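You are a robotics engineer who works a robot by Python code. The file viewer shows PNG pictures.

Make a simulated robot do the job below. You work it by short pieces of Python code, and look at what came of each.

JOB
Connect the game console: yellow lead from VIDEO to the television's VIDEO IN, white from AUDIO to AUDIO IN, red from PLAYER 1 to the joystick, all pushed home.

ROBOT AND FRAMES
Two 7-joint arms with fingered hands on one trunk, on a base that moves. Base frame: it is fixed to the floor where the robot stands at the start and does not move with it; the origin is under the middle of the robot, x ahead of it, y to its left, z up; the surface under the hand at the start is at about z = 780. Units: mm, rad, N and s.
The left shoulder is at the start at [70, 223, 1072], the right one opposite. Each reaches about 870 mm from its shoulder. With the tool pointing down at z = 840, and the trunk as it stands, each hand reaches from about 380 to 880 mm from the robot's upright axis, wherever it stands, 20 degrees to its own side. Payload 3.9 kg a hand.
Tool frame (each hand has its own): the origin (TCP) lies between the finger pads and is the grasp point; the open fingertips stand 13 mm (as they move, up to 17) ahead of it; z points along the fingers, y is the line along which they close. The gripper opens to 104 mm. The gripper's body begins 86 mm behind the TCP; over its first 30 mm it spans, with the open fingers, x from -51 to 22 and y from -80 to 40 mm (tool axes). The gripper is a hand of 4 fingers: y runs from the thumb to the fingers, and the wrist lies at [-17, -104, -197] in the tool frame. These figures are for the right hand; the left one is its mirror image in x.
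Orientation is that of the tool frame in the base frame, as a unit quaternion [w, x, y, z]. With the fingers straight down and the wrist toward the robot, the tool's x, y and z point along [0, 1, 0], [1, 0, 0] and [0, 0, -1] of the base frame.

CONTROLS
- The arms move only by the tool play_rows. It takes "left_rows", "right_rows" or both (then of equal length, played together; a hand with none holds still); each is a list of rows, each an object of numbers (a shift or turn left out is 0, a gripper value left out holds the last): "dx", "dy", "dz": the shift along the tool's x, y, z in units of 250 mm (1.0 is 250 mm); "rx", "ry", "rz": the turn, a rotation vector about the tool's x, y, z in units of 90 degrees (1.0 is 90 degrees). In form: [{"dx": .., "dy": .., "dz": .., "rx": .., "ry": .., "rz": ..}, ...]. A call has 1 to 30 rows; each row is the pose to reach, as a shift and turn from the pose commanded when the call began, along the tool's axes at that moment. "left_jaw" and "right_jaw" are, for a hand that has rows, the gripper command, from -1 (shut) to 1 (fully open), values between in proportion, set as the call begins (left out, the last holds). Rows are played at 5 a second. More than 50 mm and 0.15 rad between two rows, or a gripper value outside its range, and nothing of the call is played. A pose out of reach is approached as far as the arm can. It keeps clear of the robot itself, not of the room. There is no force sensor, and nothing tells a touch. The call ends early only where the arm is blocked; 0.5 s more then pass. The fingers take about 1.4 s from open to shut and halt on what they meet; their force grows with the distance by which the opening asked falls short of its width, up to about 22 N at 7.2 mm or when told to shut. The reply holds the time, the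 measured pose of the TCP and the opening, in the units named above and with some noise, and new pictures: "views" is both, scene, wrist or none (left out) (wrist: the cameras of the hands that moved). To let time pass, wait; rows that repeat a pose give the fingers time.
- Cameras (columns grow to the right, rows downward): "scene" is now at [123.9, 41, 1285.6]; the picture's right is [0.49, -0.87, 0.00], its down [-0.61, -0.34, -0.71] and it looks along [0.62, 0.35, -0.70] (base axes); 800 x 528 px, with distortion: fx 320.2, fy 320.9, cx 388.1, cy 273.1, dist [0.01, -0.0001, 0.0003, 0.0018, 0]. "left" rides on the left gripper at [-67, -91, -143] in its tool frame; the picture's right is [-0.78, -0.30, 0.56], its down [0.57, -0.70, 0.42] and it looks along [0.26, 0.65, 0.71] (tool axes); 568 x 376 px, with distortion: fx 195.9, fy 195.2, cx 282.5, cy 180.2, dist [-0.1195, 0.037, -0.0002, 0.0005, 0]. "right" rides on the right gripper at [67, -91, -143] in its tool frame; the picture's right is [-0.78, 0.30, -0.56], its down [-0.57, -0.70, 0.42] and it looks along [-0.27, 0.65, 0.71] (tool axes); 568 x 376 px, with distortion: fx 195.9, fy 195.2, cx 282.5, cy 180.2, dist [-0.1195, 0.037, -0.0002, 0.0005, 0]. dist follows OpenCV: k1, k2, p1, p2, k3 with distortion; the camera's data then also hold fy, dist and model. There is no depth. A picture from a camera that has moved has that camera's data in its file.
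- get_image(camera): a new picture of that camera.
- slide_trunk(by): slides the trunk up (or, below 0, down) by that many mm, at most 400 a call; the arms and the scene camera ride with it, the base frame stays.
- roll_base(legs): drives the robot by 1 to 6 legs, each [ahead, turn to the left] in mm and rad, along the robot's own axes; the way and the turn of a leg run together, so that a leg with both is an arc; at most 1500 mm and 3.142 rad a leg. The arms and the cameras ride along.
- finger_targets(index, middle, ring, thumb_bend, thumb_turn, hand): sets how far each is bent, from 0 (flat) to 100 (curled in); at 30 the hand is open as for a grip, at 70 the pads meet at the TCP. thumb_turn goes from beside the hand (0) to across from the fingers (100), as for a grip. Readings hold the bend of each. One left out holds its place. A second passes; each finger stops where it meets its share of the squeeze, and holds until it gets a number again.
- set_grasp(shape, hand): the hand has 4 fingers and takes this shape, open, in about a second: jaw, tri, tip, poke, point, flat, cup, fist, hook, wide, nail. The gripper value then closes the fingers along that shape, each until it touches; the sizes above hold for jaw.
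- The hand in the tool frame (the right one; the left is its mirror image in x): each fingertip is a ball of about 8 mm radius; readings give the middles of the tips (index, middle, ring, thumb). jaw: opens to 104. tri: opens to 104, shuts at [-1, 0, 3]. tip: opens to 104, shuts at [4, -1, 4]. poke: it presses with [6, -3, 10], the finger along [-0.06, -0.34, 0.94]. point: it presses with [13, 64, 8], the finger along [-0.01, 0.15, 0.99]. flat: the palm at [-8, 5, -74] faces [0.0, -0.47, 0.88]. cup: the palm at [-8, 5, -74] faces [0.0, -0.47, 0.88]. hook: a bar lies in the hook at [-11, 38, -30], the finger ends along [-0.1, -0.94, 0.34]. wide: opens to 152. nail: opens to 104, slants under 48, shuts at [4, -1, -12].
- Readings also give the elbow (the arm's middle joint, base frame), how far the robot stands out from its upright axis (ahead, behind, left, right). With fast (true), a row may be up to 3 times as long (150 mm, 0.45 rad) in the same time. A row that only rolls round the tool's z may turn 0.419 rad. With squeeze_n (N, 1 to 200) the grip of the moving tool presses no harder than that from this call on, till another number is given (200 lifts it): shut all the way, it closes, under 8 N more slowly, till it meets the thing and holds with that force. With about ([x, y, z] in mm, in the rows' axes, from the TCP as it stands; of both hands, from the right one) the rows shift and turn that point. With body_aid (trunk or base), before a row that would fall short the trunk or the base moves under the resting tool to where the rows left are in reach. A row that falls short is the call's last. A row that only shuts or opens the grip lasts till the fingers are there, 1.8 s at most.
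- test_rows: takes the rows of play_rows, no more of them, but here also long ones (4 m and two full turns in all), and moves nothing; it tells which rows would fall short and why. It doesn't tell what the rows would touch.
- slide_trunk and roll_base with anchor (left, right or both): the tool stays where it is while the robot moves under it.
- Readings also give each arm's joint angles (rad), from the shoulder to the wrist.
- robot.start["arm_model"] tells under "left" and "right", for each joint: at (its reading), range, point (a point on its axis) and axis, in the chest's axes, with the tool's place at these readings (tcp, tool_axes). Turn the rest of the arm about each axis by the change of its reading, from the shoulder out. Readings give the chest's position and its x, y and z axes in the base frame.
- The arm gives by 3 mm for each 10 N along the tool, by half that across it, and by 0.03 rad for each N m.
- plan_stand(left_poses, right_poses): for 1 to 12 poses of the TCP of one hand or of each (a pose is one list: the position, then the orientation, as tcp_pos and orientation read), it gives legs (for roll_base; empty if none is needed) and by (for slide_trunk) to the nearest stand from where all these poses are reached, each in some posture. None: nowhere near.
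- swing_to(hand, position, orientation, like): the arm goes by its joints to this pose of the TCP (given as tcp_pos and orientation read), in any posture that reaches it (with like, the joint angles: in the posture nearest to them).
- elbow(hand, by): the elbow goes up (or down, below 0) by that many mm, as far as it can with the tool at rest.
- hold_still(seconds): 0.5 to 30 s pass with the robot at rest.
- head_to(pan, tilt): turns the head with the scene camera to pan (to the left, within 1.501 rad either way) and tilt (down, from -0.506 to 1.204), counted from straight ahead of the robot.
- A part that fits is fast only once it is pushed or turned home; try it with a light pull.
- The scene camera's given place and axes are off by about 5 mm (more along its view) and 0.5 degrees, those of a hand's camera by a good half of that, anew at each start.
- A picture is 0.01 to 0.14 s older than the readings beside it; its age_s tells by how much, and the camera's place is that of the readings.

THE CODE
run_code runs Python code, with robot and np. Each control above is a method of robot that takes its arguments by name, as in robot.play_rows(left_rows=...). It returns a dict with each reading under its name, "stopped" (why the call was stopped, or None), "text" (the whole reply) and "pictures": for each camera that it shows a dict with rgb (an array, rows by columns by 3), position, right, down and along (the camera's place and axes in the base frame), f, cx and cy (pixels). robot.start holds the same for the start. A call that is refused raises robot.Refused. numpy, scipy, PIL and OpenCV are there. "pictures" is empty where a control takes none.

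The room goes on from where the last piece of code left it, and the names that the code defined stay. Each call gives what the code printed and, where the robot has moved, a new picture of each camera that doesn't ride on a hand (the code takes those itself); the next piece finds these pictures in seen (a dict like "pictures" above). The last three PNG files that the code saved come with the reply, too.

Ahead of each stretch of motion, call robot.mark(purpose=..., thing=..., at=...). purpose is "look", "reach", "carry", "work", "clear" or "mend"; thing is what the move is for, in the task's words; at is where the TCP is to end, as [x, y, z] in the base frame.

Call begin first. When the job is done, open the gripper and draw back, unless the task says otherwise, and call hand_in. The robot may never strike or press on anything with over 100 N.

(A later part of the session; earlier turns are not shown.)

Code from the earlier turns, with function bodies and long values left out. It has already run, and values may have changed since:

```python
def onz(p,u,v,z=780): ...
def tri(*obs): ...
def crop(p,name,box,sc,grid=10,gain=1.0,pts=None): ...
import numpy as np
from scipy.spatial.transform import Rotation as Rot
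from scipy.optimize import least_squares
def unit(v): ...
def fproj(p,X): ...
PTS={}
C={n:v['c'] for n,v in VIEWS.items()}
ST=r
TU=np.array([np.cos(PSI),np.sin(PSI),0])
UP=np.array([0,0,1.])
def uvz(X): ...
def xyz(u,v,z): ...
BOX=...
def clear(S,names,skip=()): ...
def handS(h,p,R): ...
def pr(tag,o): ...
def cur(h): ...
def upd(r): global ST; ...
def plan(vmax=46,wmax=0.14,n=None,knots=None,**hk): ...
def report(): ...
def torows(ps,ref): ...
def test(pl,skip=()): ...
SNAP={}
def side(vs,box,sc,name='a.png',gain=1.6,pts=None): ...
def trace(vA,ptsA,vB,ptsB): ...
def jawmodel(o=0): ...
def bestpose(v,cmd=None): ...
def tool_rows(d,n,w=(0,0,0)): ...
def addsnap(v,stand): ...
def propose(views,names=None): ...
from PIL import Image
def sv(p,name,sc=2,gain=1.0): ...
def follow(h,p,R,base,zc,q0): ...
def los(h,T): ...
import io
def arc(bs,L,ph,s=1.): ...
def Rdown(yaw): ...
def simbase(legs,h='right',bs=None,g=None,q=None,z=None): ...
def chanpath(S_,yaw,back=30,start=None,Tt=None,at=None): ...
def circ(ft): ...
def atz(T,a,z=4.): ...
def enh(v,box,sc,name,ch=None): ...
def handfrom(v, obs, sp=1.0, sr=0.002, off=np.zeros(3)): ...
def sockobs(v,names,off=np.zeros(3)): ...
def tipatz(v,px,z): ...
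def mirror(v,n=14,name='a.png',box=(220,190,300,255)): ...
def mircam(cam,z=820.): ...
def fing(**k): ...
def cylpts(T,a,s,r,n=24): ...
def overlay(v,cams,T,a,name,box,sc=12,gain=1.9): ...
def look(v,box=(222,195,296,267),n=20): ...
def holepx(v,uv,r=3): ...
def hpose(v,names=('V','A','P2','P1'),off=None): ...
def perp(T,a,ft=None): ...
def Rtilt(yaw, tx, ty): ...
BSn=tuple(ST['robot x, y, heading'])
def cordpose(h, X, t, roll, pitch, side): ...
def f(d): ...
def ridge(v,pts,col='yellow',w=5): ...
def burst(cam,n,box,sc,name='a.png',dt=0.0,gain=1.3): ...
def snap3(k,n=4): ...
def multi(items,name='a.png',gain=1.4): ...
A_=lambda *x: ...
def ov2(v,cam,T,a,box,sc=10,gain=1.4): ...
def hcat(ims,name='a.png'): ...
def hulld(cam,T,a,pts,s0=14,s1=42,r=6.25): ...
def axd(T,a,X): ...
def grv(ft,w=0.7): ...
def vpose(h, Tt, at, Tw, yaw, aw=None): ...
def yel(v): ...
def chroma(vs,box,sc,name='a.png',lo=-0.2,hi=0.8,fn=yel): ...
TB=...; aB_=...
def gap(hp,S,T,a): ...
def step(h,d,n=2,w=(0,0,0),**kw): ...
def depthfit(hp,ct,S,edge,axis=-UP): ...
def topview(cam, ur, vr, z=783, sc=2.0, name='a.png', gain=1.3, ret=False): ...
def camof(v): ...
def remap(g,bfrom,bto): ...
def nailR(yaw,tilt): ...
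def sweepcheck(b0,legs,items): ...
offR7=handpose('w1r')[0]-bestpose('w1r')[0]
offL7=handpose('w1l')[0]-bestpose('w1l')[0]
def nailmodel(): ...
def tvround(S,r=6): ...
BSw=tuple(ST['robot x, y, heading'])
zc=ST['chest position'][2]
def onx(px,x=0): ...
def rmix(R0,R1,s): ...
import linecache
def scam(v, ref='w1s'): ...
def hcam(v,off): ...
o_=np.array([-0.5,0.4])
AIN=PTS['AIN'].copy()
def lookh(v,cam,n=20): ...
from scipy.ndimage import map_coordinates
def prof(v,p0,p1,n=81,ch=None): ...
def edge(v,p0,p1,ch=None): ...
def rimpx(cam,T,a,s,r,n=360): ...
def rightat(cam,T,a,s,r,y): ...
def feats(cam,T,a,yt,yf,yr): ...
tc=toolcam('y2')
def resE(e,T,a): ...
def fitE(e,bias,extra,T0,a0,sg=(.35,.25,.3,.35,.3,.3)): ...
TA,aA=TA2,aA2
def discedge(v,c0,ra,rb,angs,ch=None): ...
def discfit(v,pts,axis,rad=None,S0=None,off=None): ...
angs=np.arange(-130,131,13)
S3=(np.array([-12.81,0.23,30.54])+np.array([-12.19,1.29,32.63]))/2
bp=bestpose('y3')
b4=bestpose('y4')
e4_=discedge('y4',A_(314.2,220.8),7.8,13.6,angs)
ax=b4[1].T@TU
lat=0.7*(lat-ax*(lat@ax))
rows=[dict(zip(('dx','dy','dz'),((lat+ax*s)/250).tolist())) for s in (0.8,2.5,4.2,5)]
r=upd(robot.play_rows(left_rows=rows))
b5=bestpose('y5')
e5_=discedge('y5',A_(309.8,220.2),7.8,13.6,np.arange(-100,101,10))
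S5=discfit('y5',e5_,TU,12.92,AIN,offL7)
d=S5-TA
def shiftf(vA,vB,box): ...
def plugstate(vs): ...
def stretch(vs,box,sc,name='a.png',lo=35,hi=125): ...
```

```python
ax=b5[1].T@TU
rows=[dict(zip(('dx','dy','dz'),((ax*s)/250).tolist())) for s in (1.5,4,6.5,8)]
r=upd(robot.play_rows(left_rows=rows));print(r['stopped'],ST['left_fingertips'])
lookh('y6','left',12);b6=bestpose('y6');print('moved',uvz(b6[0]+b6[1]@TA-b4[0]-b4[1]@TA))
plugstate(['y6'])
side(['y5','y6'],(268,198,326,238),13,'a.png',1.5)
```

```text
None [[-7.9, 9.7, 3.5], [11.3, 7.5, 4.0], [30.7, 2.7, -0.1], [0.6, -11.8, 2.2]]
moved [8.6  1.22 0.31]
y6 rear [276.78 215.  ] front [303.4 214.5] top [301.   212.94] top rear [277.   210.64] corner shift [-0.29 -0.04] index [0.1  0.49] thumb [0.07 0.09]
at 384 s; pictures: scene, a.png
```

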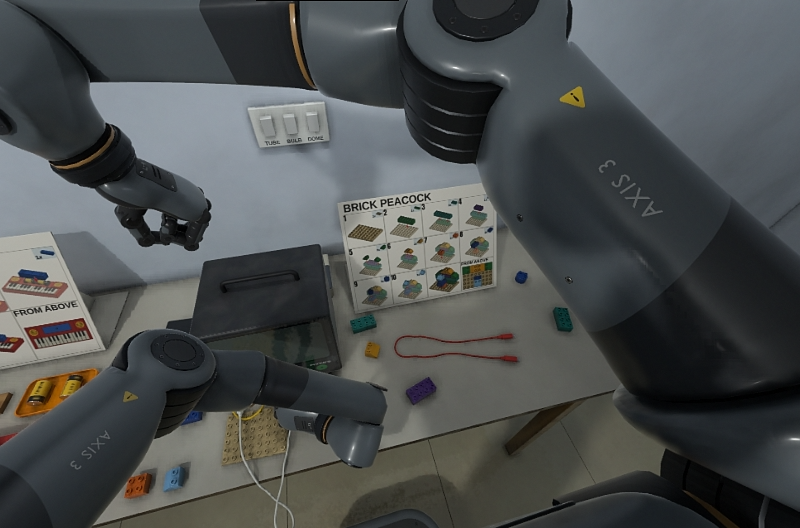

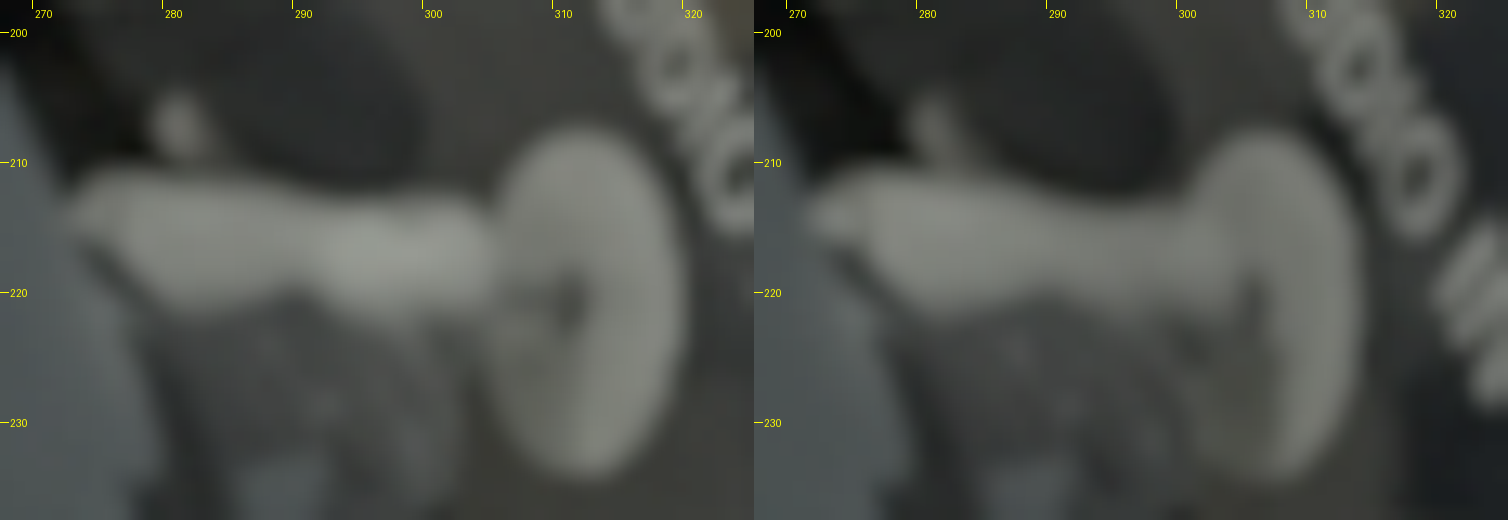

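```python
ax=b6[1].T@TU
rows=[dict(zip(('dx','dy','dz'),((ax*s)/250).tolist())) for s in (0,0,1.5,3.5,5.5,7.5,7.5)]
r=upd(robot.play_rows(left_rows=rows,left_jaw=-1,squeeze_n=22));print(r['stopped'],ST['left_fingertips'])
lookh('y7','left',12);b7=bestpose('y7');print('moved',uvz(b7[0]+b7[1]@TA-b4[0]-b4[1]@TA),np.degrees(uvz(Rot.from_matrix(b7[1]@b4[1].T).as_rotvec())))
plugstate(['y7'])
side(['y6','y7'],(268,198,326,238),13,'a.png',1.5)
```

```text
None [[-8.0, 10.0, 4.1], [11.3, 7.5, 4.0], [29.5, 1.9, -0.4], [0.6, -11.8, 2.2]]
moved [11.93  0.3   0.03] [ 0.21 -0.1   0.11]
y7 rear [276.4 215. ] front [307.43 214.5 ] top [301.   213.14] top rear [277.  210.3] corner shift [-0.05 -0.01] index [-0.6   0.11] thumb [ 0.14 -0.53]
at 386 s; pictures: scene, a.png
```

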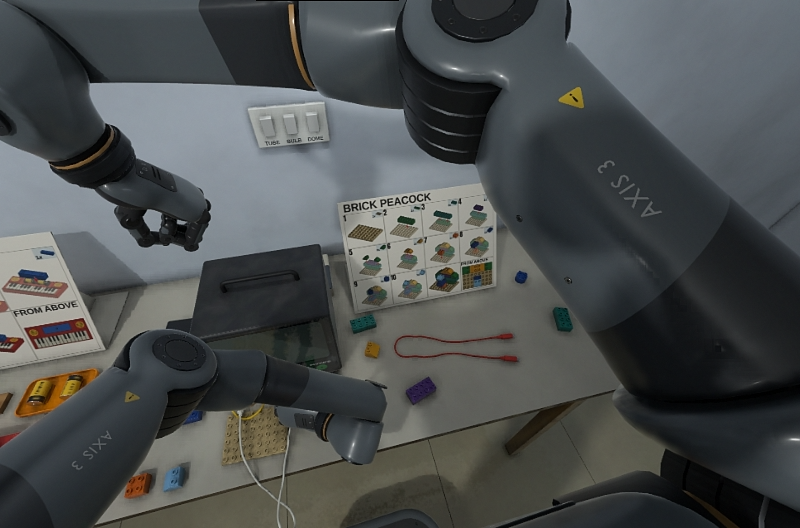

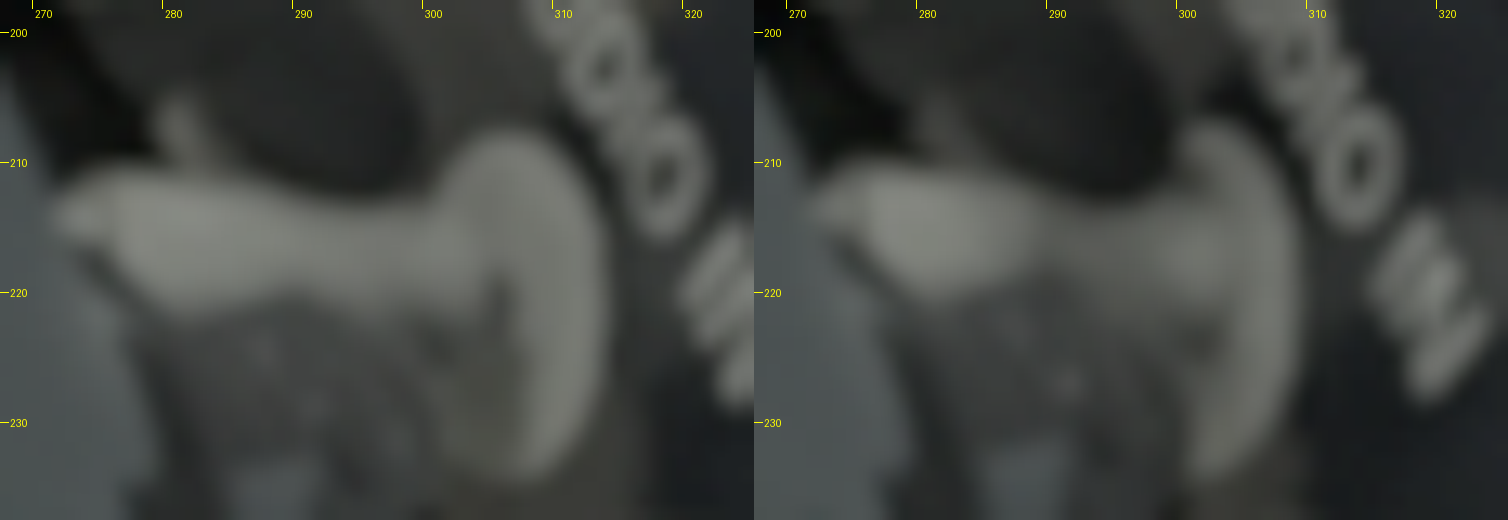

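```python
def discx(v,y=220.5,x0=306,x1=313): return edge(v,(x0,y),(x1,y))[0].round(2)
ax=b7[1].T@TU
def feed(h,ax,ss,**kw):
    r=upd(robot.play_rows(**{h+'_rows':[dict(zip(('dx','dy','dz'),((ax*s)/250).tolist())) for s in ss]},**kw));print(r['stopped'],ST[h+'_fingertips']);return r
feed('left',ax,(1.2,2.5,2.5))
lookh('y8','left',10);b8=bestpose('y8');print('moved',uvz(b8[0]+b8[1]@TA-b4[0]-b4[1]@TA),'disc',discx('y7'),discx('y8'),shiftf('y7','y8',(271,208,279,215)),shiftf('y7','y8',(310,204,324,228)))
side(['y7','y8'],(268,198,326,238),13,'a.png',1.5)
```

```text
None [[-8.0, 10.0, 4.1], [11.3, 7.5, 4.0], [29.5, 1.9, -0.4], [0.6, -11.8, 2.2]]
moved [12.11  0.52  0.12] disc 309.25 309.14 [0.09 0.09] [-0.04  0.18]
at 387 s; pictures: scene, a.png
```

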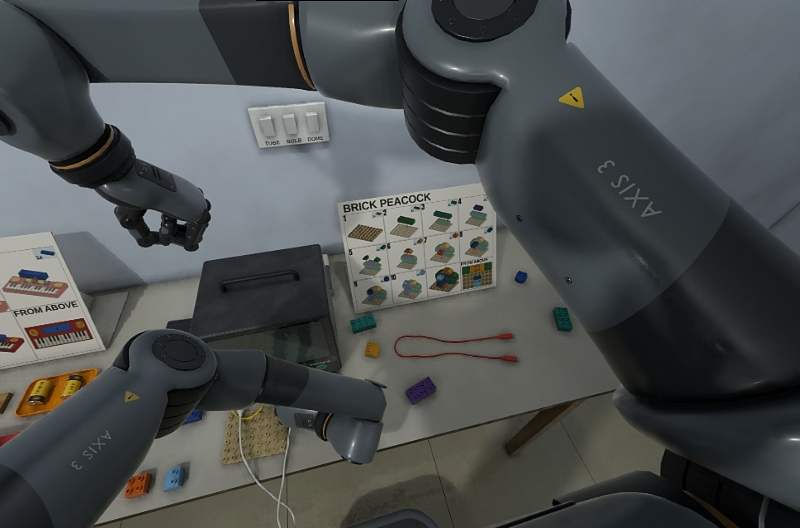

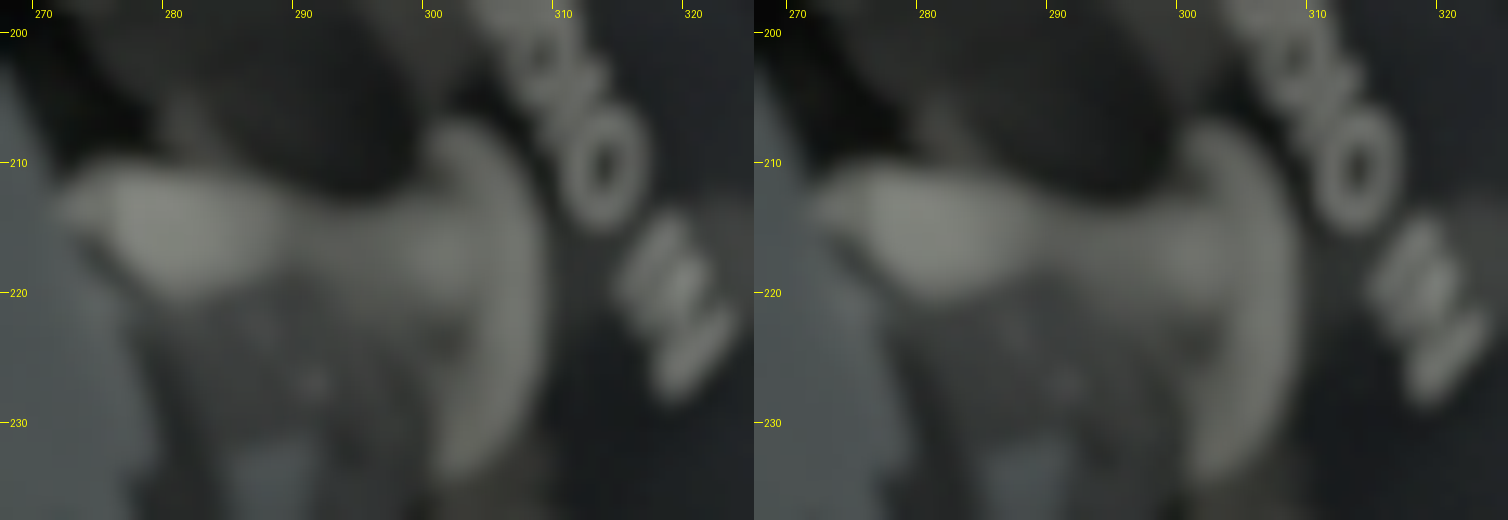

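```python
feed('left',ax,(-3,-6.5,-9))
lookh('y9','left',8);b9=bestpose('y9');print('moved',uvz(b9[0]+b9[1]@TA-b4[0]-b4[1]@TA),'disc',discx('y9'))
feed('left',ax,(0,-2,-4,-6),left_jaw=-1,squeeze_n=4)
lookh('y10','left',10);b10=bestpose('y10');print('moved',uvz(b10[0]+b10[1]@TA-b4[0]-b4[1]@TA),'disc',discx('y10',220.5,306,316))
print(shiftf('y8','y10',(271,208,279,215)),shiftf('y8','y10',(310,204,324,228)))
side(['y8','y9','y10'],(268,198,326,238),9,'a.png',1.5)
```

```text
None [[-7.7, 10.1, 4.0], [11.5, 6.2, 4.0], [29.5, 1.9, -0.4], [0.2, -10.5, 2.4]]
moved [12.32  0.56 -0.18] disc 310.04
None [[-7.7, 10.1, 4.0], [11.5, 6.2, 4.0], [29.5, 1.9, -0.4], [-1.1, -12.8, 2.7]]
moved [9.15 1.77 0.01] disc 313.77
[1.85 0.51] [ 4.42 -0.07]
at 389 s; pictures: scene, a.png
```

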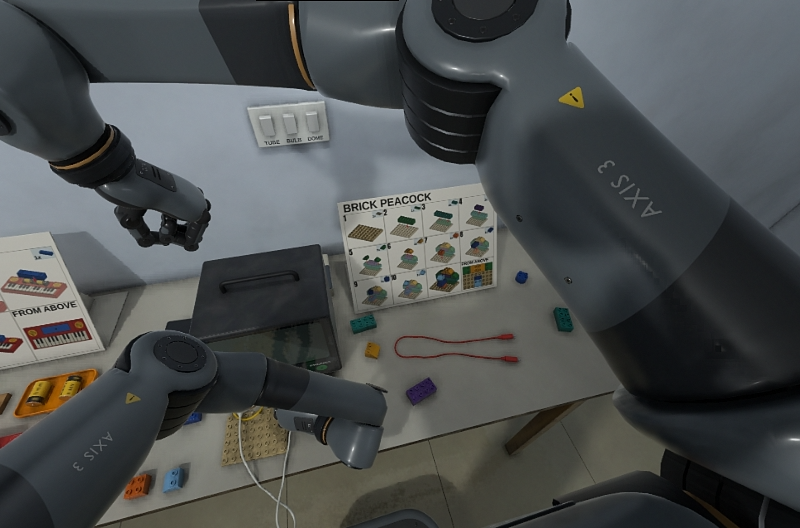

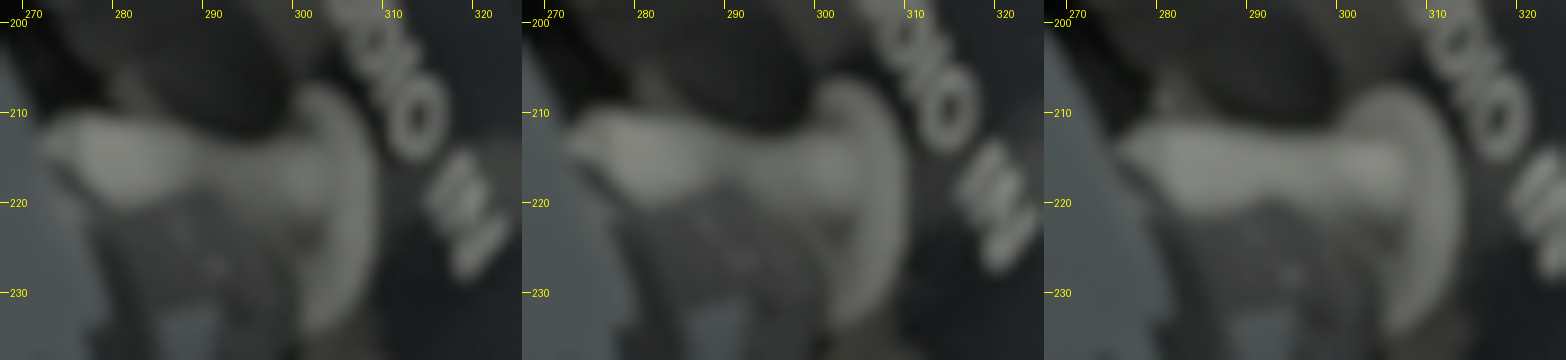

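```python
e10=discedge('y10',A_(305.6,220.8),8.0,13.6,np.arange(-80,81,10));S10=discfit('y10',e10,TU,12.92,AIN,offL7);a10=b10[1].T@TU
print('model rear ring if home',rightat(tc,S10+14*a10,a10,42,6.25,215),'front rim',rightat(tc,S10+14*a10,a10,14,6.25,217),'seen',edge('y10',(278.5,215),(284,215)),edge('y10',(305,217),(310.5,217)))
snap3('z0',8)
multi([('z0s',(215,395,315,528),7,None),('z0r',(230,225,320,295),9,None)],'a.png',1.3)
```

```text
y10 centre [-8.25 -0.19 20.81] readings [-8.89 -3.05 18.3 ] r 12.92 rms 0.11 px [305.79 220.77]
model rear ring if home 282.54269050359454 front rim 308.89079293020205 seen [281.07 215.  ] [307.31 217.  ]
at 389 s; pictures: a.png
```

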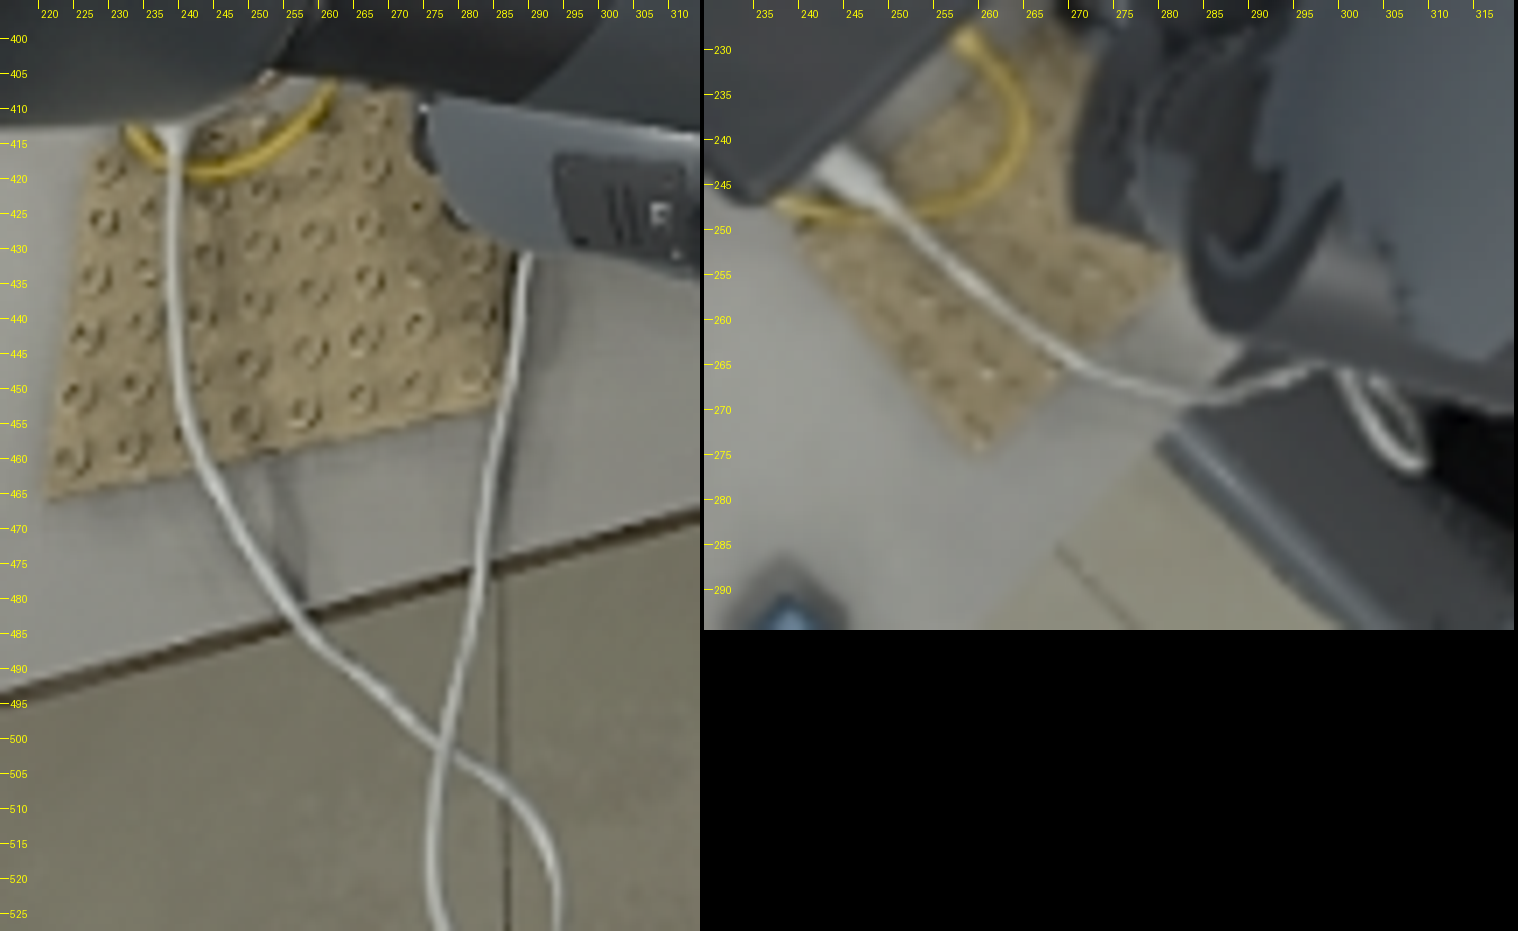

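```python
ax=b10[1].T@TU
feed('left',ax,(0.5,1.5,4,7,10,12,12),left_jaw=-1,squeeze_n=22)
lookh('y11','left',12);b11=bestpose('y11');print('moved',uvz(b11[0]+b11[1]@TA-b4[0]-b4[1]@TA),'disc',discx('y11',220.5,306,316))
print('rear',edge('y11',(277.5,215),(284,215)),'front',edge('y11',(304,217),(310,217)),shiftf('y10','y11',(274,208,284,217)),shiftf('y10','y11',(314,204,328,228)),shiftf('y10','y11',(303,212,310,224)))
side(['y10','y11'],(268,198,326,238),13,'a.png',1.5)
```

```text
None [[-7.7, 10.1, 4.0], [11.5, 6.2, 4.0], [30.1, 1.6, 0.1], [0.5, -11.3, 2.4]]
moved [11.56  1.06 -0.62] disc 311.89
rear [279.51 215.  ] front [309.94 217.  ] [0.14 0.03] [-2.04 -0.42] [0.1 0.1]
at 390 s; pictures: scene, a.png
```

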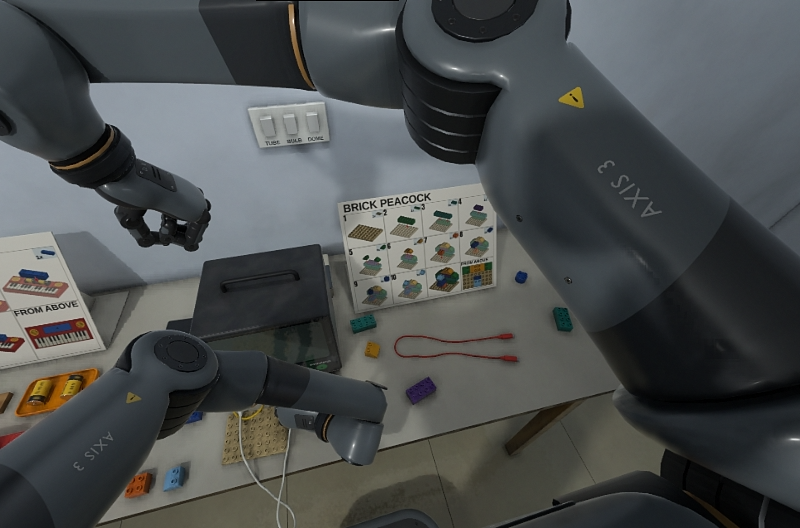

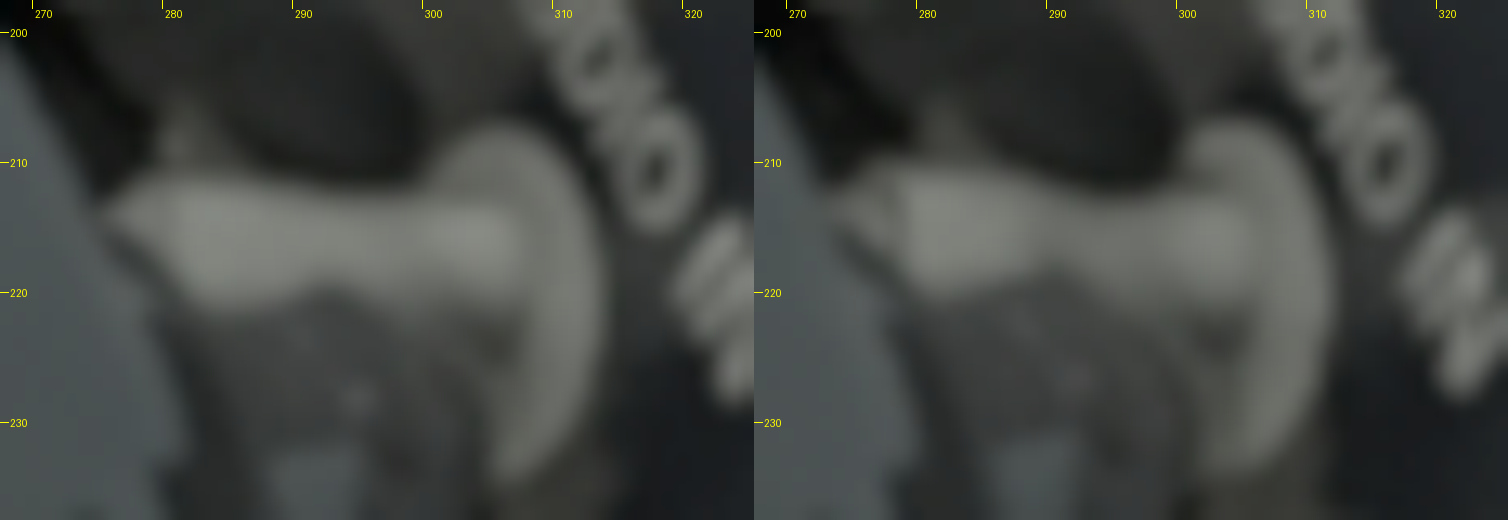

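```python
C['z0s']=scam('z0s');C['z0r']=hcam('z0r',offR7)
print(fproj(C['z0r'],np.array([PTS['bbr'],PTS['obr'],PTS['ybr']])))
pp_=[];addsnap('z0r',7);addsnap('z0s',7);pp_=propose(['z0r','z0s'])
for v,n,u,w,sg,rp in pp_: print(v,n,(np.array([u,w])-fproj(C[v],PTS[n])).round(1),end='; ')
pS_=[(239.3,415),(239.3,425),(239.3,435),(239.8,445),(241.3,455),(245,465),(251,475),(258.5,485),(268,493.5),(277,501),(287,508),(293,517)]
pR_=[(247,246),(250,248.5),(255,253),(260,257.3),(265,261.3),(270,264.7),(275,267),(280,268.5),(285,269.2),(290,268),(296,266)]
rs=ridge('z0s',pS_,'white',3);rr=ridge('z0r',pR_,'white',2.5)
tr=trace('z0s',rs-o_,'z0r',rr);print();print(np.c_[uvz(tr[:,:3]),tr[:,3]].round(1))
print(uvz(tri((C['z0s'],239.3+.5,418.5-.4),(C['z0r'],250,248.4))[0]))
for px in ((221,466),(287,452),(257.5,482.5),(283,476)): print(px,uvz(onz(C['z0s'],*(np.array(px)-o_),781)).round(1))
```

```text
[[212.54 266.62]
 [220.93 314.74]
 [177.7  267.68]]
z0r P1 [-2.2 -1.6]; z0r P2 [-2.2 -1.7]; z0r A [-2.4 -1.4]; z0r J [-0.1  1. ]; z0r knob [0.  1.3]; z0r ybr [0.1 1.3]; z0r bbr [0.2 0.5]; z0r gbr [0.1 1.1]; z0r obr [0.4 0.6]; z0s obr [-0.5  1. ]; z0s orange [-0.5  0.2]; z0s teal1 [-0.9  0.2]; z0s purple [-0.4  0.3]; 
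[[424.8 705.5 792.2   0. ]
 [401.7 702.6 798.1   0.1]
 [380.6 700.4 800.9   0. ]
 [329.8 663.4 898.7   0. ]
 [341.9 693.5 800.5   0. ]
 [328.7 691.6 777.7   0. ]
 [316.9 691.2 741.1   0. ]
 [307.3 692.8 683.9   0. ]
 [305.1 697.2 588.5   0. ]
 [302.6 700.  488.2   0. ]
 [297.4 702.7 368.7   0. ]
 [274.3 690.6 351.7   2. ]]
[416.17 704.88 794.39]
(221, 466) [336.7 738.  781. ]
(287, 452) [331.9 609.5 781. ]
(257.5, 482.5) [291.5 666.4 781. ]
(283, 476) [291.1 618.2 781. ]
at 390 s; pictures: none, as the robot has not moved
```

```python
HS,HN=jawmodel(2);print(BSn,zc,TB,aB_)
SA=PTS['A']
qv=None
for k in SNAP:
    pass
print([ (k,np.round(SNAP[k]['st']['right_joint angles'],2).tolist()) for k in list(SNAP)[-75:-60]][:3])
for th in (58,64,70,76):
    at=A_(np.cos(np.radians(th)),-0.03,np.sin(np.radians(th)));Tt=A_(-0.5,0,2.2)+30*at
    for yaw in (245,260,275,290,305,320,335):
        g=vpose('right',Tt,at,SA-14*UP,yaw);print(th,yaw,clear(handS('right',*g),HN,('cons',)),clear(handS('right',*g),HN,('cons','wall')),clear(handS('right',*g),HN,('cons','TV')))
```

```text
(40.9, 569.0, 1.139) 1312.6 [ 0.7   1.77 34.56] [ 0.02 -0.13  0.99]
Traceback (most recent call last):
  File "code321", line 6, in <module>
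    print([ (k,np.round(SNAP[k]['st']['right_joint angles'],2).tolist()) for k in list(SNAP)[-75:-60]][:3])
                        ~~~~~~~^^^^^^
KeyError: 'st'
at 390 s; pictures: none, as the robot has not moved
```

```python
for th in (58,64,70,76,86):
    at=A_(np.cos(np.radians(th)),-0.05,np.sin(np.radians(th)));Tt=A_(-0.5,0,2.2)+30*at
    for yaw in (245,260,275,290,305,320,335):
        g=vpose('right',Tt,at,SA-14*UP,yaw);print(th,yaw,clear(handS('right',*g),HN,('cons','TV','handle')),clear(handS('right',*g),HN,('cons','wall')))
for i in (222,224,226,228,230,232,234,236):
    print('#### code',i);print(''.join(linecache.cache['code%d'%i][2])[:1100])
```

```text
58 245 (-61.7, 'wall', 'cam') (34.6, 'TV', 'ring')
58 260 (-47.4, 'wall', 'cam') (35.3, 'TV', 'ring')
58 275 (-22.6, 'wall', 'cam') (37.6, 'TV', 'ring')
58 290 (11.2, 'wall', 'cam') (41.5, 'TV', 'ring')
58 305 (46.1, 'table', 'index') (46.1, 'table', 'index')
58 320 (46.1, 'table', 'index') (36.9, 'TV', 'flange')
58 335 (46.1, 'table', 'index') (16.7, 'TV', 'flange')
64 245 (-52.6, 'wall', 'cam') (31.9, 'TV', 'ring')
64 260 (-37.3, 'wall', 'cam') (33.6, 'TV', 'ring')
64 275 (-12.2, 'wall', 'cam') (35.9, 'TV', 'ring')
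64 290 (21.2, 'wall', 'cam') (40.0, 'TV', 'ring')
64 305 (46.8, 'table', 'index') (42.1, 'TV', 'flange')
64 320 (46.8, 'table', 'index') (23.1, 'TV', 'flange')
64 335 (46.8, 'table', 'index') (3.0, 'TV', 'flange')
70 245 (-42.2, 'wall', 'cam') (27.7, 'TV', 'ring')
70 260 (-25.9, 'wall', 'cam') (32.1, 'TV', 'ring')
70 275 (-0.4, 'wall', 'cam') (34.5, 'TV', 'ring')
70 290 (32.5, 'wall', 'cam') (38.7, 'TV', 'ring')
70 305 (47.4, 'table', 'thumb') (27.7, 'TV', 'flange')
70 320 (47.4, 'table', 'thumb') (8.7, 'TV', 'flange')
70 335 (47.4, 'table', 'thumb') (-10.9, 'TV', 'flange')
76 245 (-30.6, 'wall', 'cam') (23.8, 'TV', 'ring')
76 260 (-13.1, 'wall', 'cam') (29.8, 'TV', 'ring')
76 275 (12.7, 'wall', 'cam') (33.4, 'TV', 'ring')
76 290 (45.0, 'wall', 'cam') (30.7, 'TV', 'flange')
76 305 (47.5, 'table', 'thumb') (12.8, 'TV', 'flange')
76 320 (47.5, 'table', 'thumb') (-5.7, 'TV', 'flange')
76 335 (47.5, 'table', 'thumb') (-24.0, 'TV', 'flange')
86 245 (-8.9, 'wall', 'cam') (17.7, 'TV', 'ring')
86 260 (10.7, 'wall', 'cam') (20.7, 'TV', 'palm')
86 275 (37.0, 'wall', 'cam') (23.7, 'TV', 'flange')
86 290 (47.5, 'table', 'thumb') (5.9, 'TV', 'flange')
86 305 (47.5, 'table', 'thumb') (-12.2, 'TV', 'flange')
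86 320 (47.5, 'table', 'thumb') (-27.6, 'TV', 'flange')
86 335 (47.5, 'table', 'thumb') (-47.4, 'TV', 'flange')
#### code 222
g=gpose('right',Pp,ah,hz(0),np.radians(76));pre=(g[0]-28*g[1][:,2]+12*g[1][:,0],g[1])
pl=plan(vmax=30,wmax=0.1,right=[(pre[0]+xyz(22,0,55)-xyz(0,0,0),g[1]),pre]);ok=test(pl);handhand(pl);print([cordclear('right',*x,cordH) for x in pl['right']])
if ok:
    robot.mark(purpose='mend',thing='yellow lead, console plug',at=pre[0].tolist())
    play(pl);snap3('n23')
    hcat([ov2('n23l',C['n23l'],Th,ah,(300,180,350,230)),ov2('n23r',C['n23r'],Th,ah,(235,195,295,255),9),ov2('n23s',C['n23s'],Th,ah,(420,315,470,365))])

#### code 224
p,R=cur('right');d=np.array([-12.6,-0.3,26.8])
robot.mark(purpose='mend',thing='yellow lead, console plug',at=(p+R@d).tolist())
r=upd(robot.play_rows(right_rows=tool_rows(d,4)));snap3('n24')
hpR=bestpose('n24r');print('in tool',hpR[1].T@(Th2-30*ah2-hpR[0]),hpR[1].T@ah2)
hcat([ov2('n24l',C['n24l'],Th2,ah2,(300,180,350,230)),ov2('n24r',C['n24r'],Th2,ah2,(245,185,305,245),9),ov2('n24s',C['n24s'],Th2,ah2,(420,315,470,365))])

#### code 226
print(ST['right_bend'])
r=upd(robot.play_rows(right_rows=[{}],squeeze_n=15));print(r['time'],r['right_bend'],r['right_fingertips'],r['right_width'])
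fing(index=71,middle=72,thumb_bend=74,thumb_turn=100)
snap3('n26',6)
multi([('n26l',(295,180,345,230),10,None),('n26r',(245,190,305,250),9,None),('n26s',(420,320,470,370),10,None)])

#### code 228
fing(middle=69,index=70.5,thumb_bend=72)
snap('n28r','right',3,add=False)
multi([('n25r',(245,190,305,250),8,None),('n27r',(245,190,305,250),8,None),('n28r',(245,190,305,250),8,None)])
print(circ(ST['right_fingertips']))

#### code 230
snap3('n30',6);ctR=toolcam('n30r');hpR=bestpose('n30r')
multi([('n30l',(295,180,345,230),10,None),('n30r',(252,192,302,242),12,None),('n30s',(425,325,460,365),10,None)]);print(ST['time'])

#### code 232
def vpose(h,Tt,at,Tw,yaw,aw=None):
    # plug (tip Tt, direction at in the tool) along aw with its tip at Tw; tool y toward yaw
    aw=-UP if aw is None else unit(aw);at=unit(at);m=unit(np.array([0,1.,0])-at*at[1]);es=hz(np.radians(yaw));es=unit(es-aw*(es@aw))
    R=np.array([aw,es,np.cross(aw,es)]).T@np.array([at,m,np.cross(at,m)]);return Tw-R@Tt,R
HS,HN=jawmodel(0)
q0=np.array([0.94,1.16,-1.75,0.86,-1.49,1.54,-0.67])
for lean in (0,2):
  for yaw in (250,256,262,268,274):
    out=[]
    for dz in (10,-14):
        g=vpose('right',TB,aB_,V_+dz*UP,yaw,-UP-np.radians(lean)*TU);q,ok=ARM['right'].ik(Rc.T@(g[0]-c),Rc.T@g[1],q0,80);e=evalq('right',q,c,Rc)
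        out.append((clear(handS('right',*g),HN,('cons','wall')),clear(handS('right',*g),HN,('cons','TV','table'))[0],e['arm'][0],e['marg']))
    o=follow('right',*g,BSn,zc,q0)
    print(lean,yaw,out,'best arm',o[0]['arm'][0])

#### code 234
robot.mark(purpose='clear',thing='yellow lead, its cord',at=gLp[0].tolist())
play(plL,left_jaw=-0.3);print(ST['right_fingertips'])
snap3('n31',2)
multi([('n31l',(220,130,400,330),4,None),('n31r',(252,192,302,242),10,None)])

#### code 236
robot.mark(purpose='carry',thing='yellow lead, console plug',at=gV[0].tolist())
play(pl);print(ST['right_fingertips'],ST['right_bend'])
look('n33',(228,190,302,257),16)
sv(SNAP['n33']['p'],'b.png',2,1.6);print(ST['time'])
at 390 s; pictures: none, as the robot has not moved
```

```python
q0=np.array([0.94,1.16,-1.75,0.86,-1.49,1.54,-0.67])
for bs in (BSn,(20,560,0.8),(10,520,0.6)):
  print(bs)
  for th in (62,70,78):
    at=A_(np.cos(np.radians(th)),-0.1,np.sin(np.radians(th)));Tt=A_(-0.5,-1,2.2)+30*at
    for yaw in (282,294,306):
        g=vpose('right',Tt,at,SA-14*UP,yaw);print(th,yaw,clear(handS('right',*g),HN,('cons',)),end='');pr('',follow('right',*g,bs,zc,q0)[:1])
```

```text
(40.9, 569.0, 1.139)
62 282 (-0.3, 'wall', 'cam') None
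62 294 (29.3, 'wall', 'cam') (33.6, 'TV', 'fore') 172.2 0.14 3 [ 1.11  0.8  -2.43  0.45 -0.93  1.53 -1.34] [ 514.  696. 1228.]
62 306 (45.5, 'TV', 'flange') (35.5, 'TV', 'fore') 178.8 0.17 3 [ 1.2   0.86 -2.4   0.68 -1.13  1.41 -1.32] [ 523.  699. 1258.]
70 282 (15.1, 'wall', 'cam') (37.5, 'TV', 'fore') 179.9 0.17 3 [ 1.14  0.88 -2.4   0.56 -0.91  1.49 -1.09] [ 526.  687. 1246.]
70 294 (40.2, 'TV', 'ring') (37.5, 'TV', 'fore') 184.2 0.2 3 [ 1.21  0.92 -2.37  0.74 -1.1   1.39 -1.11] [ 531.  687. 1268.]
70 306 (26.4, 'TV', 'flange') (30.6, 'TV', 'fore') 186.3 0.16 3 [ 1.28  0.95 -2.4   0.9  -1.24  1.28 -1.12] [ 534.  689. 1288.]
78 282 (32.7, 'wall', 'cam') (38.0, 'TV', 'fore') 186.9 0.16 3 [ 1.24  0.95 -2.41  0.79 -1.03  1.35 -0.88] [ 535.  683. 1278.]
78 294 (21.8, 'TV', 'flange') (29.1, 'TV', 'fore') 188.1 0.12 3 [ 1.31  0.97 -2.44  0.93 -1.16  1.24 -0.91] [ 537.  686. 1296.]
78 306 (6.6, 'TV', 'flange') (21.3, 'TV', 'fore') 190.2 0.14 3 [ 1.35  1.01 -2.42  1.06 -1.36  1.17 -0.92] [ 540.  681. 1309.]
(20, 560, 0.8)
62 282 (-0.3, 'wall', 'cam') None
62 294 (29.3, 'wall', 'cam') None
62 306 (45.5, 'TV', 'flange') None
70 282 (15.1, 'wall', 'cam') None
70 294 (40.2, 'TV', 'ring') None
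70 306 (26.4, 'TV', 'flange') None
78 282 (32.7, 'wall', 'cam') None
78 294 (21.8, 'TV', 'flange') None
78 306 (6.6, 'TV', 'flange') (8.9, 'TV', 'fore') 135.4 0.32 3 [ 1.25  0.44 -2.25  0.4  -1.37  1.37 -1.23] [ 461.  631. 1228.]
(10, 520, 0.6)
62 282 (-0.3, 'wall', 'cam') None
62 294 (29.3, 'wall', 'cam') None
62 306 (45.5, 'TV', 'flange') None
70 282 (15.1, 'wall', 'cam') None
70 294 (40.2, 'TV', 'ring') None
70 306 (26.4, 'TV', 'flange') None
78 282 (32.7, 'wall', 'cam') None
78 294 (21.8, 'TV', 'flange') None
78 306 (6.6, 'TV', 'flange') None
at 390 s; pictures: none, as the robot has not moved
```

```python
cS=C['z0s']
P=np.array([onz(cS,*(q-o_),z) for q,z in zip(rs[:8],(795,798,800,800,799,797,791,782))]);print(uvz(P).round(1))
print(np.cumsum(np.linalg.norm(np.diff(P,axis=0),axis=1)).round())
X=P[5];t=unit(P[4]-P[6]);t=unit(t*[1,1,0]);print(uvz(X),uvz(t))
BOX['plate']=((330,600,700),(425,738,790.5))
HS,HN=jawmodel(8);qn=np.array(ST['left_joint angles'])
for roll in (0,-15,-30):
    for pitch in (-15,0,15):
        g=cordpose('left',X,t,roll,pitch,-1);print(roll,pitch,clear(handS('left',*g),HN),end='');pr('',follow('left',*g,BSw,1313,[1.6,0.5,-2.3,1.9,-2.3,1.2,0.6])[:1])
```

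```text
[[423.7 704.5 795. ]
 [401.7 702.6 798. ]
 [380.9 700.7 800. ]
 [361.3 697.7 800. ]
 [342.3 694.  799. ]
 [323.6 685.3 797. ]
 [305.  675.6 791. ]
 [286.7 664.1 782. ]]
[ 22.  43.  63.  82. 103. 125. 148.]
[323.56 685.28 797.  ] [0.9  0.44 0.  ]
0 -15 (-2.8, 'plate', 'thumb') (29.7, 'TV', 'fore') 166.2 0.59 3 [ 1.18  0.76 -1.97  1.5  -1.59  1.39 -0.21] [ 261.  849. 1246.]
0 0 (-2.5, 'plate', 'thumb') (76.5, 'TV', 'fore') 164.1 0.59 6 [ 1.17  0.74 -1.96  1.63 -1.82  1.41  0.14] [ 262.  844. 1242.]
0 15 (-2.2, 'plate', 'thumb') (118.1, 'TV', 'fore') 140.2 0.52 6 [ 1.17  0.65 -1.99  1.7  -2.02  1.49  0.47] [ 270.  824. 1231.]
-15 -15 (0.9, 'plate', 'index') (53.8, 'TV', 'fore') 188.2 0.77 6 [ 1.03  0.99 -1.79  1.67 -1.75  1.24 -0.3 ] [ 209.  906. 1247.]
-15 0 (0.7, 'plate', 'index') (100.9, 'TV', 'fore') 157.1 0.7 4 [ 1.04  0.98 -1.82  1.81 -2.01  1.24  0.1 ] [ 214.  902. 1247.]
-15 15 (1.1, 'table', 'mid') (144.2, 'TV', 'fore') 120.4 0.62 4 [ 1.07  0.88 -1.89  1.89 -2.24  1.33  0.5 ] [ 230.  883. 1238.]
-30 -15 (-3.2, 'table', 'index') (79.4, 'TV', 'fore') 195.4 0.75 4 [ 0.98  1.17 -1.79  1.76 -1.73  0.94 -0.45] [ 172.  938. 1264.]
-30 0 (-1.4, 'table', 'index') (126.8, 'TV', 'fore') 152.1 0.6 4 [ 1.07  1.14 -1.92  1.92 -2.07  0.9   0.09] [ 187.  930. 1275.]
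-30 15 (-3.6, 'table', 'mid') (167.3, 'TV', 'fore') 112.5 0.47 5 [ 1.18  0.99 -2.07  2.01 -2.39  1.    0.67] [ 224.  901. 1274.]
at 390 s; pictures: none, as the robot has not moved
```

```python
gP=cordpose('left',X,t,-10,3,-1);pre=(gP[0]-48*gP[1][:,2],gP[1]);p0,R0=cur('left')
# commanded pose lies about 9.6 mm ahead of the measured one (pressing)
pc=p0+9.6*TU
ks=[(p0+xyz(-2,0,22),R0),(p0+xyz(-14,6,52),rmix(R0,pre[1],0.12)),(xyz(378,648,878),rmix(R0,pre[1],0.6)),pre]
pl=plan(left=ks,vmax=30,wmax=0.13);HS,HN=jawmodel(8);ok=test(pl)
rows=torows([(p0+3*TU,R0),(p0,R0),(p0+[0,0,2],R0)]+pl['left'],(pc,R0));print(len(rows))
if ok:
    robot.mark(purpose='clear',thing="white plug in AUDIO IN",at=[float(x) for x in ks[1][0].round()])
    r=upd(robot.play_rows(left_rows=rows[:3],left_jaw=-0.52));print(r['stopped'],ST['left_fingertips'],uvz(cur('left')[0]-p0))
    if min(np.array(ST['left_fingertips'])[:3,1])>15:
        robot.mark(purpose='mend',thing="white lead, its fallen end",at=[float(x) for x in pre[0].round()])
        r=upd(robot.play_rows(left_rows=torows(pl['left'],(p0+[0,0,2],R0))));print(r['stopped']);report()
        snap3('z1',6);sv(SNAP['z1l']['p'],'a.png',2,1.2);multi([('z1s',(200,350,320,500),6,None)],'b.png',1.3)
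```

```text
left 13 rows hand (4.9, 'TV', 'thumb', 0) arm (75.7, 'table', 'fore', 0) marg (0.14, 6, 1) self 92.3 q [ 1.21  0.97 -1.91  1.92 -1.94  1.35  0.21] elbow [ 229.  896. 1283.]
['every row is in reach']
16
None [[-8.4, 19.1, 4.3], [10.8, 18.5, 4.0], [30.7, 17.5, 1.0], [0.5, -21.8, 3.1]] [-0.39  0.13  3.3 ]
None
left [262.7 715.8 849.2] w 24.0 q [ 1.31  0.95 -2.02  1.94 -1.89  1.28  0.26] elbow [245.0, 885.1, 1299.4] arm (115.5, 'TV', 'fore') hand (46.6, 'plate', 'index')
right [ 452.4  700.3 1212.7] w 0.0 q [ 2.02  0.25 -1.55  1.02 -1.3   1.62 -0.69] elbow [321.6, 368.2, 1447.4] arm (355.3, 'handle', 'fore') hand (157.9, 'handle', 'index')
t 394.6 chest [-37.7, 466.8, 1312.6] [-36.4, 464.2, 0.104]
at 395 s; pictures: scene, a.png, b.png
```

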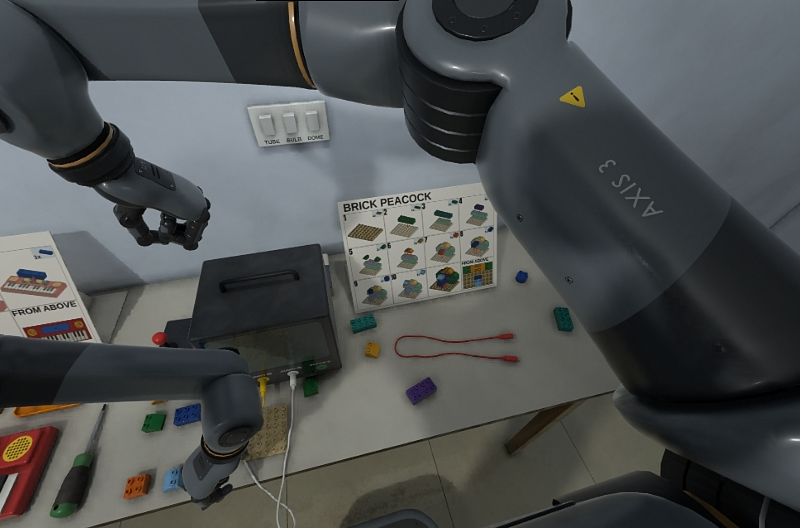

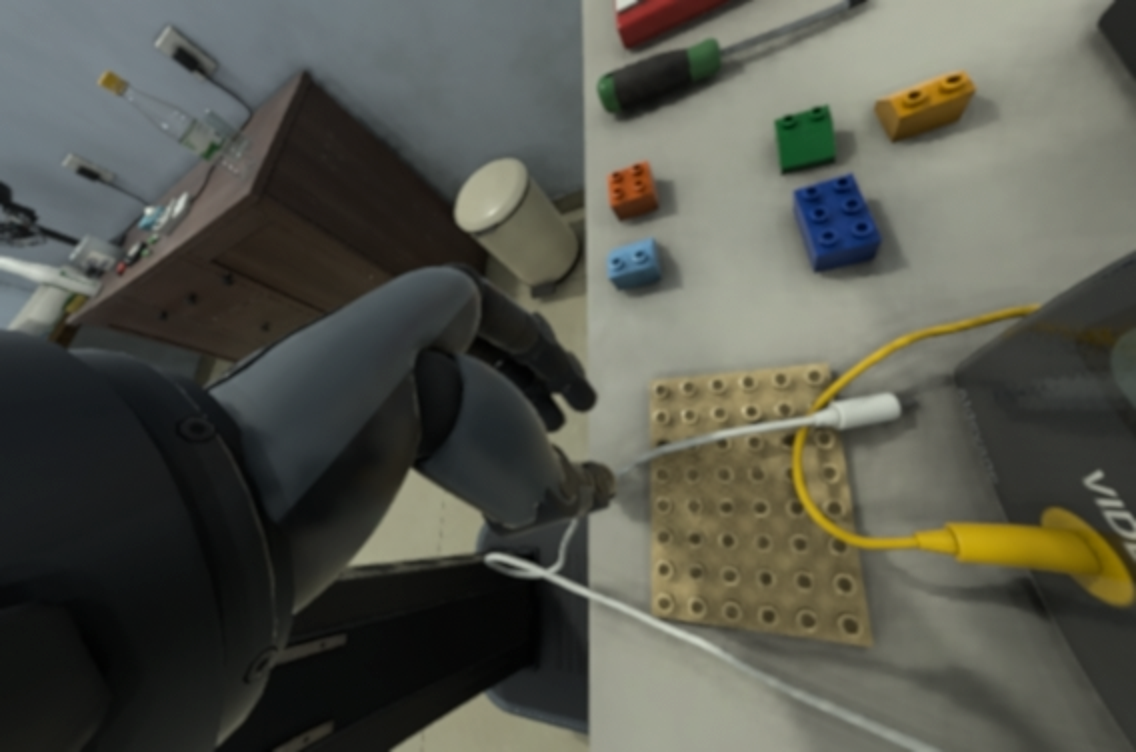

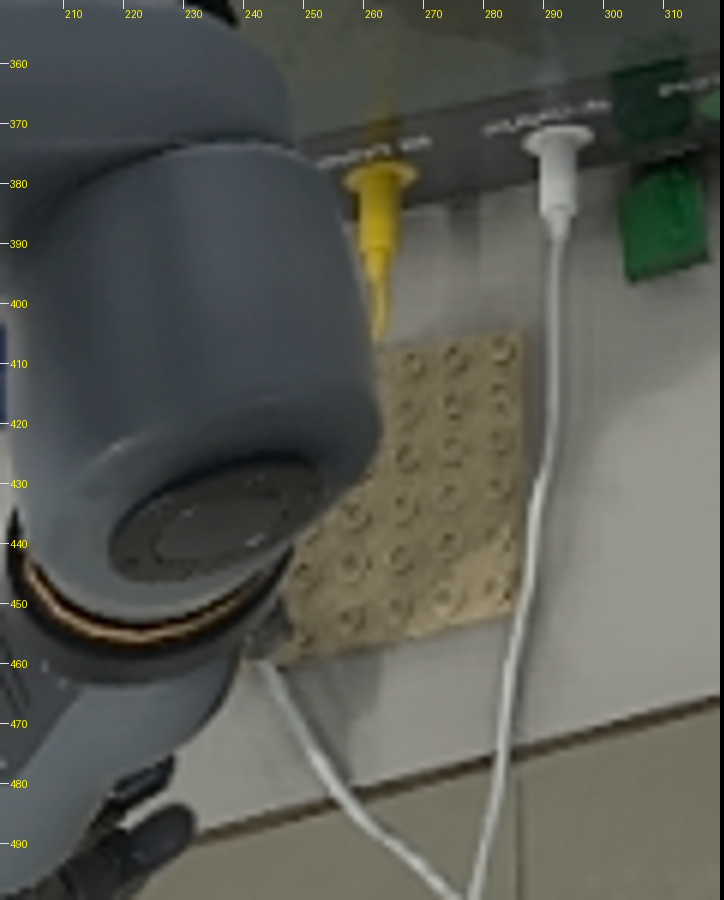

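```python
C['z1l']=hcam('z1l',offL7);addsnap('z1l',7);pp_=propose(['z1l'])
for v,n,u,w,sg,rp in pp_: print(v,n,(np.array([u,w])-fproj(C[v],PTS[n])).round(1),end='; ')
pL_=np.array([(612,476),(625,468),(650,456),(680,446),(710,438),(740,431),(770,427),(800,423),(815,420)])/2
rl=ridge('z1l',pL_,'white',2.5)
tr=trace('z0s',rs[:8]-o_,'z1l',rl);print();print(np.c_[uvz(tr[:,:3]),tr[:,3]].round(1))
for px in ((652,380),(829,364),(872,643),(652,614),(590,420),(589,600)): print(px,uvz(onz(C['z1l'],px[0]/2,px[1]/2,786 if px[0]>600 else 780)).round(1))
multi([('z1l',(280,180,470,290),7,rl)],'a.png',1.2)
```

```text
z1l bbr [ 2.2 -0.8]; z1l gbr [ 0.9 -0.9]; z1l obr [-0.  -1.1]; 
[[419.5 700.8 805.5   2. ]
 [401.4 702.3 798.9   0.1]
 [380.  699.7 802.7   0. ]
 [341.9 676.6 860.7   0. ]
 [339.8 691.  807.8   0.1]
 [339.  704.3 739.    0. ]
 [343.  725.5 631.2   0. ]
 [354.2 758.5 460.    0. ]]
(652, 380) [338.5 737.4 786. ]
(829, 364) [432.7 732.9 786. ]
(872, 643) [427.2 607.7 786. ]
(652, 614) [332.1 610.5 786. ]
(590, 420) [295.1 718.1 780. ]
(589, 600) [294.  612.6 780. ]
at 395 s; pictures: a.png
```

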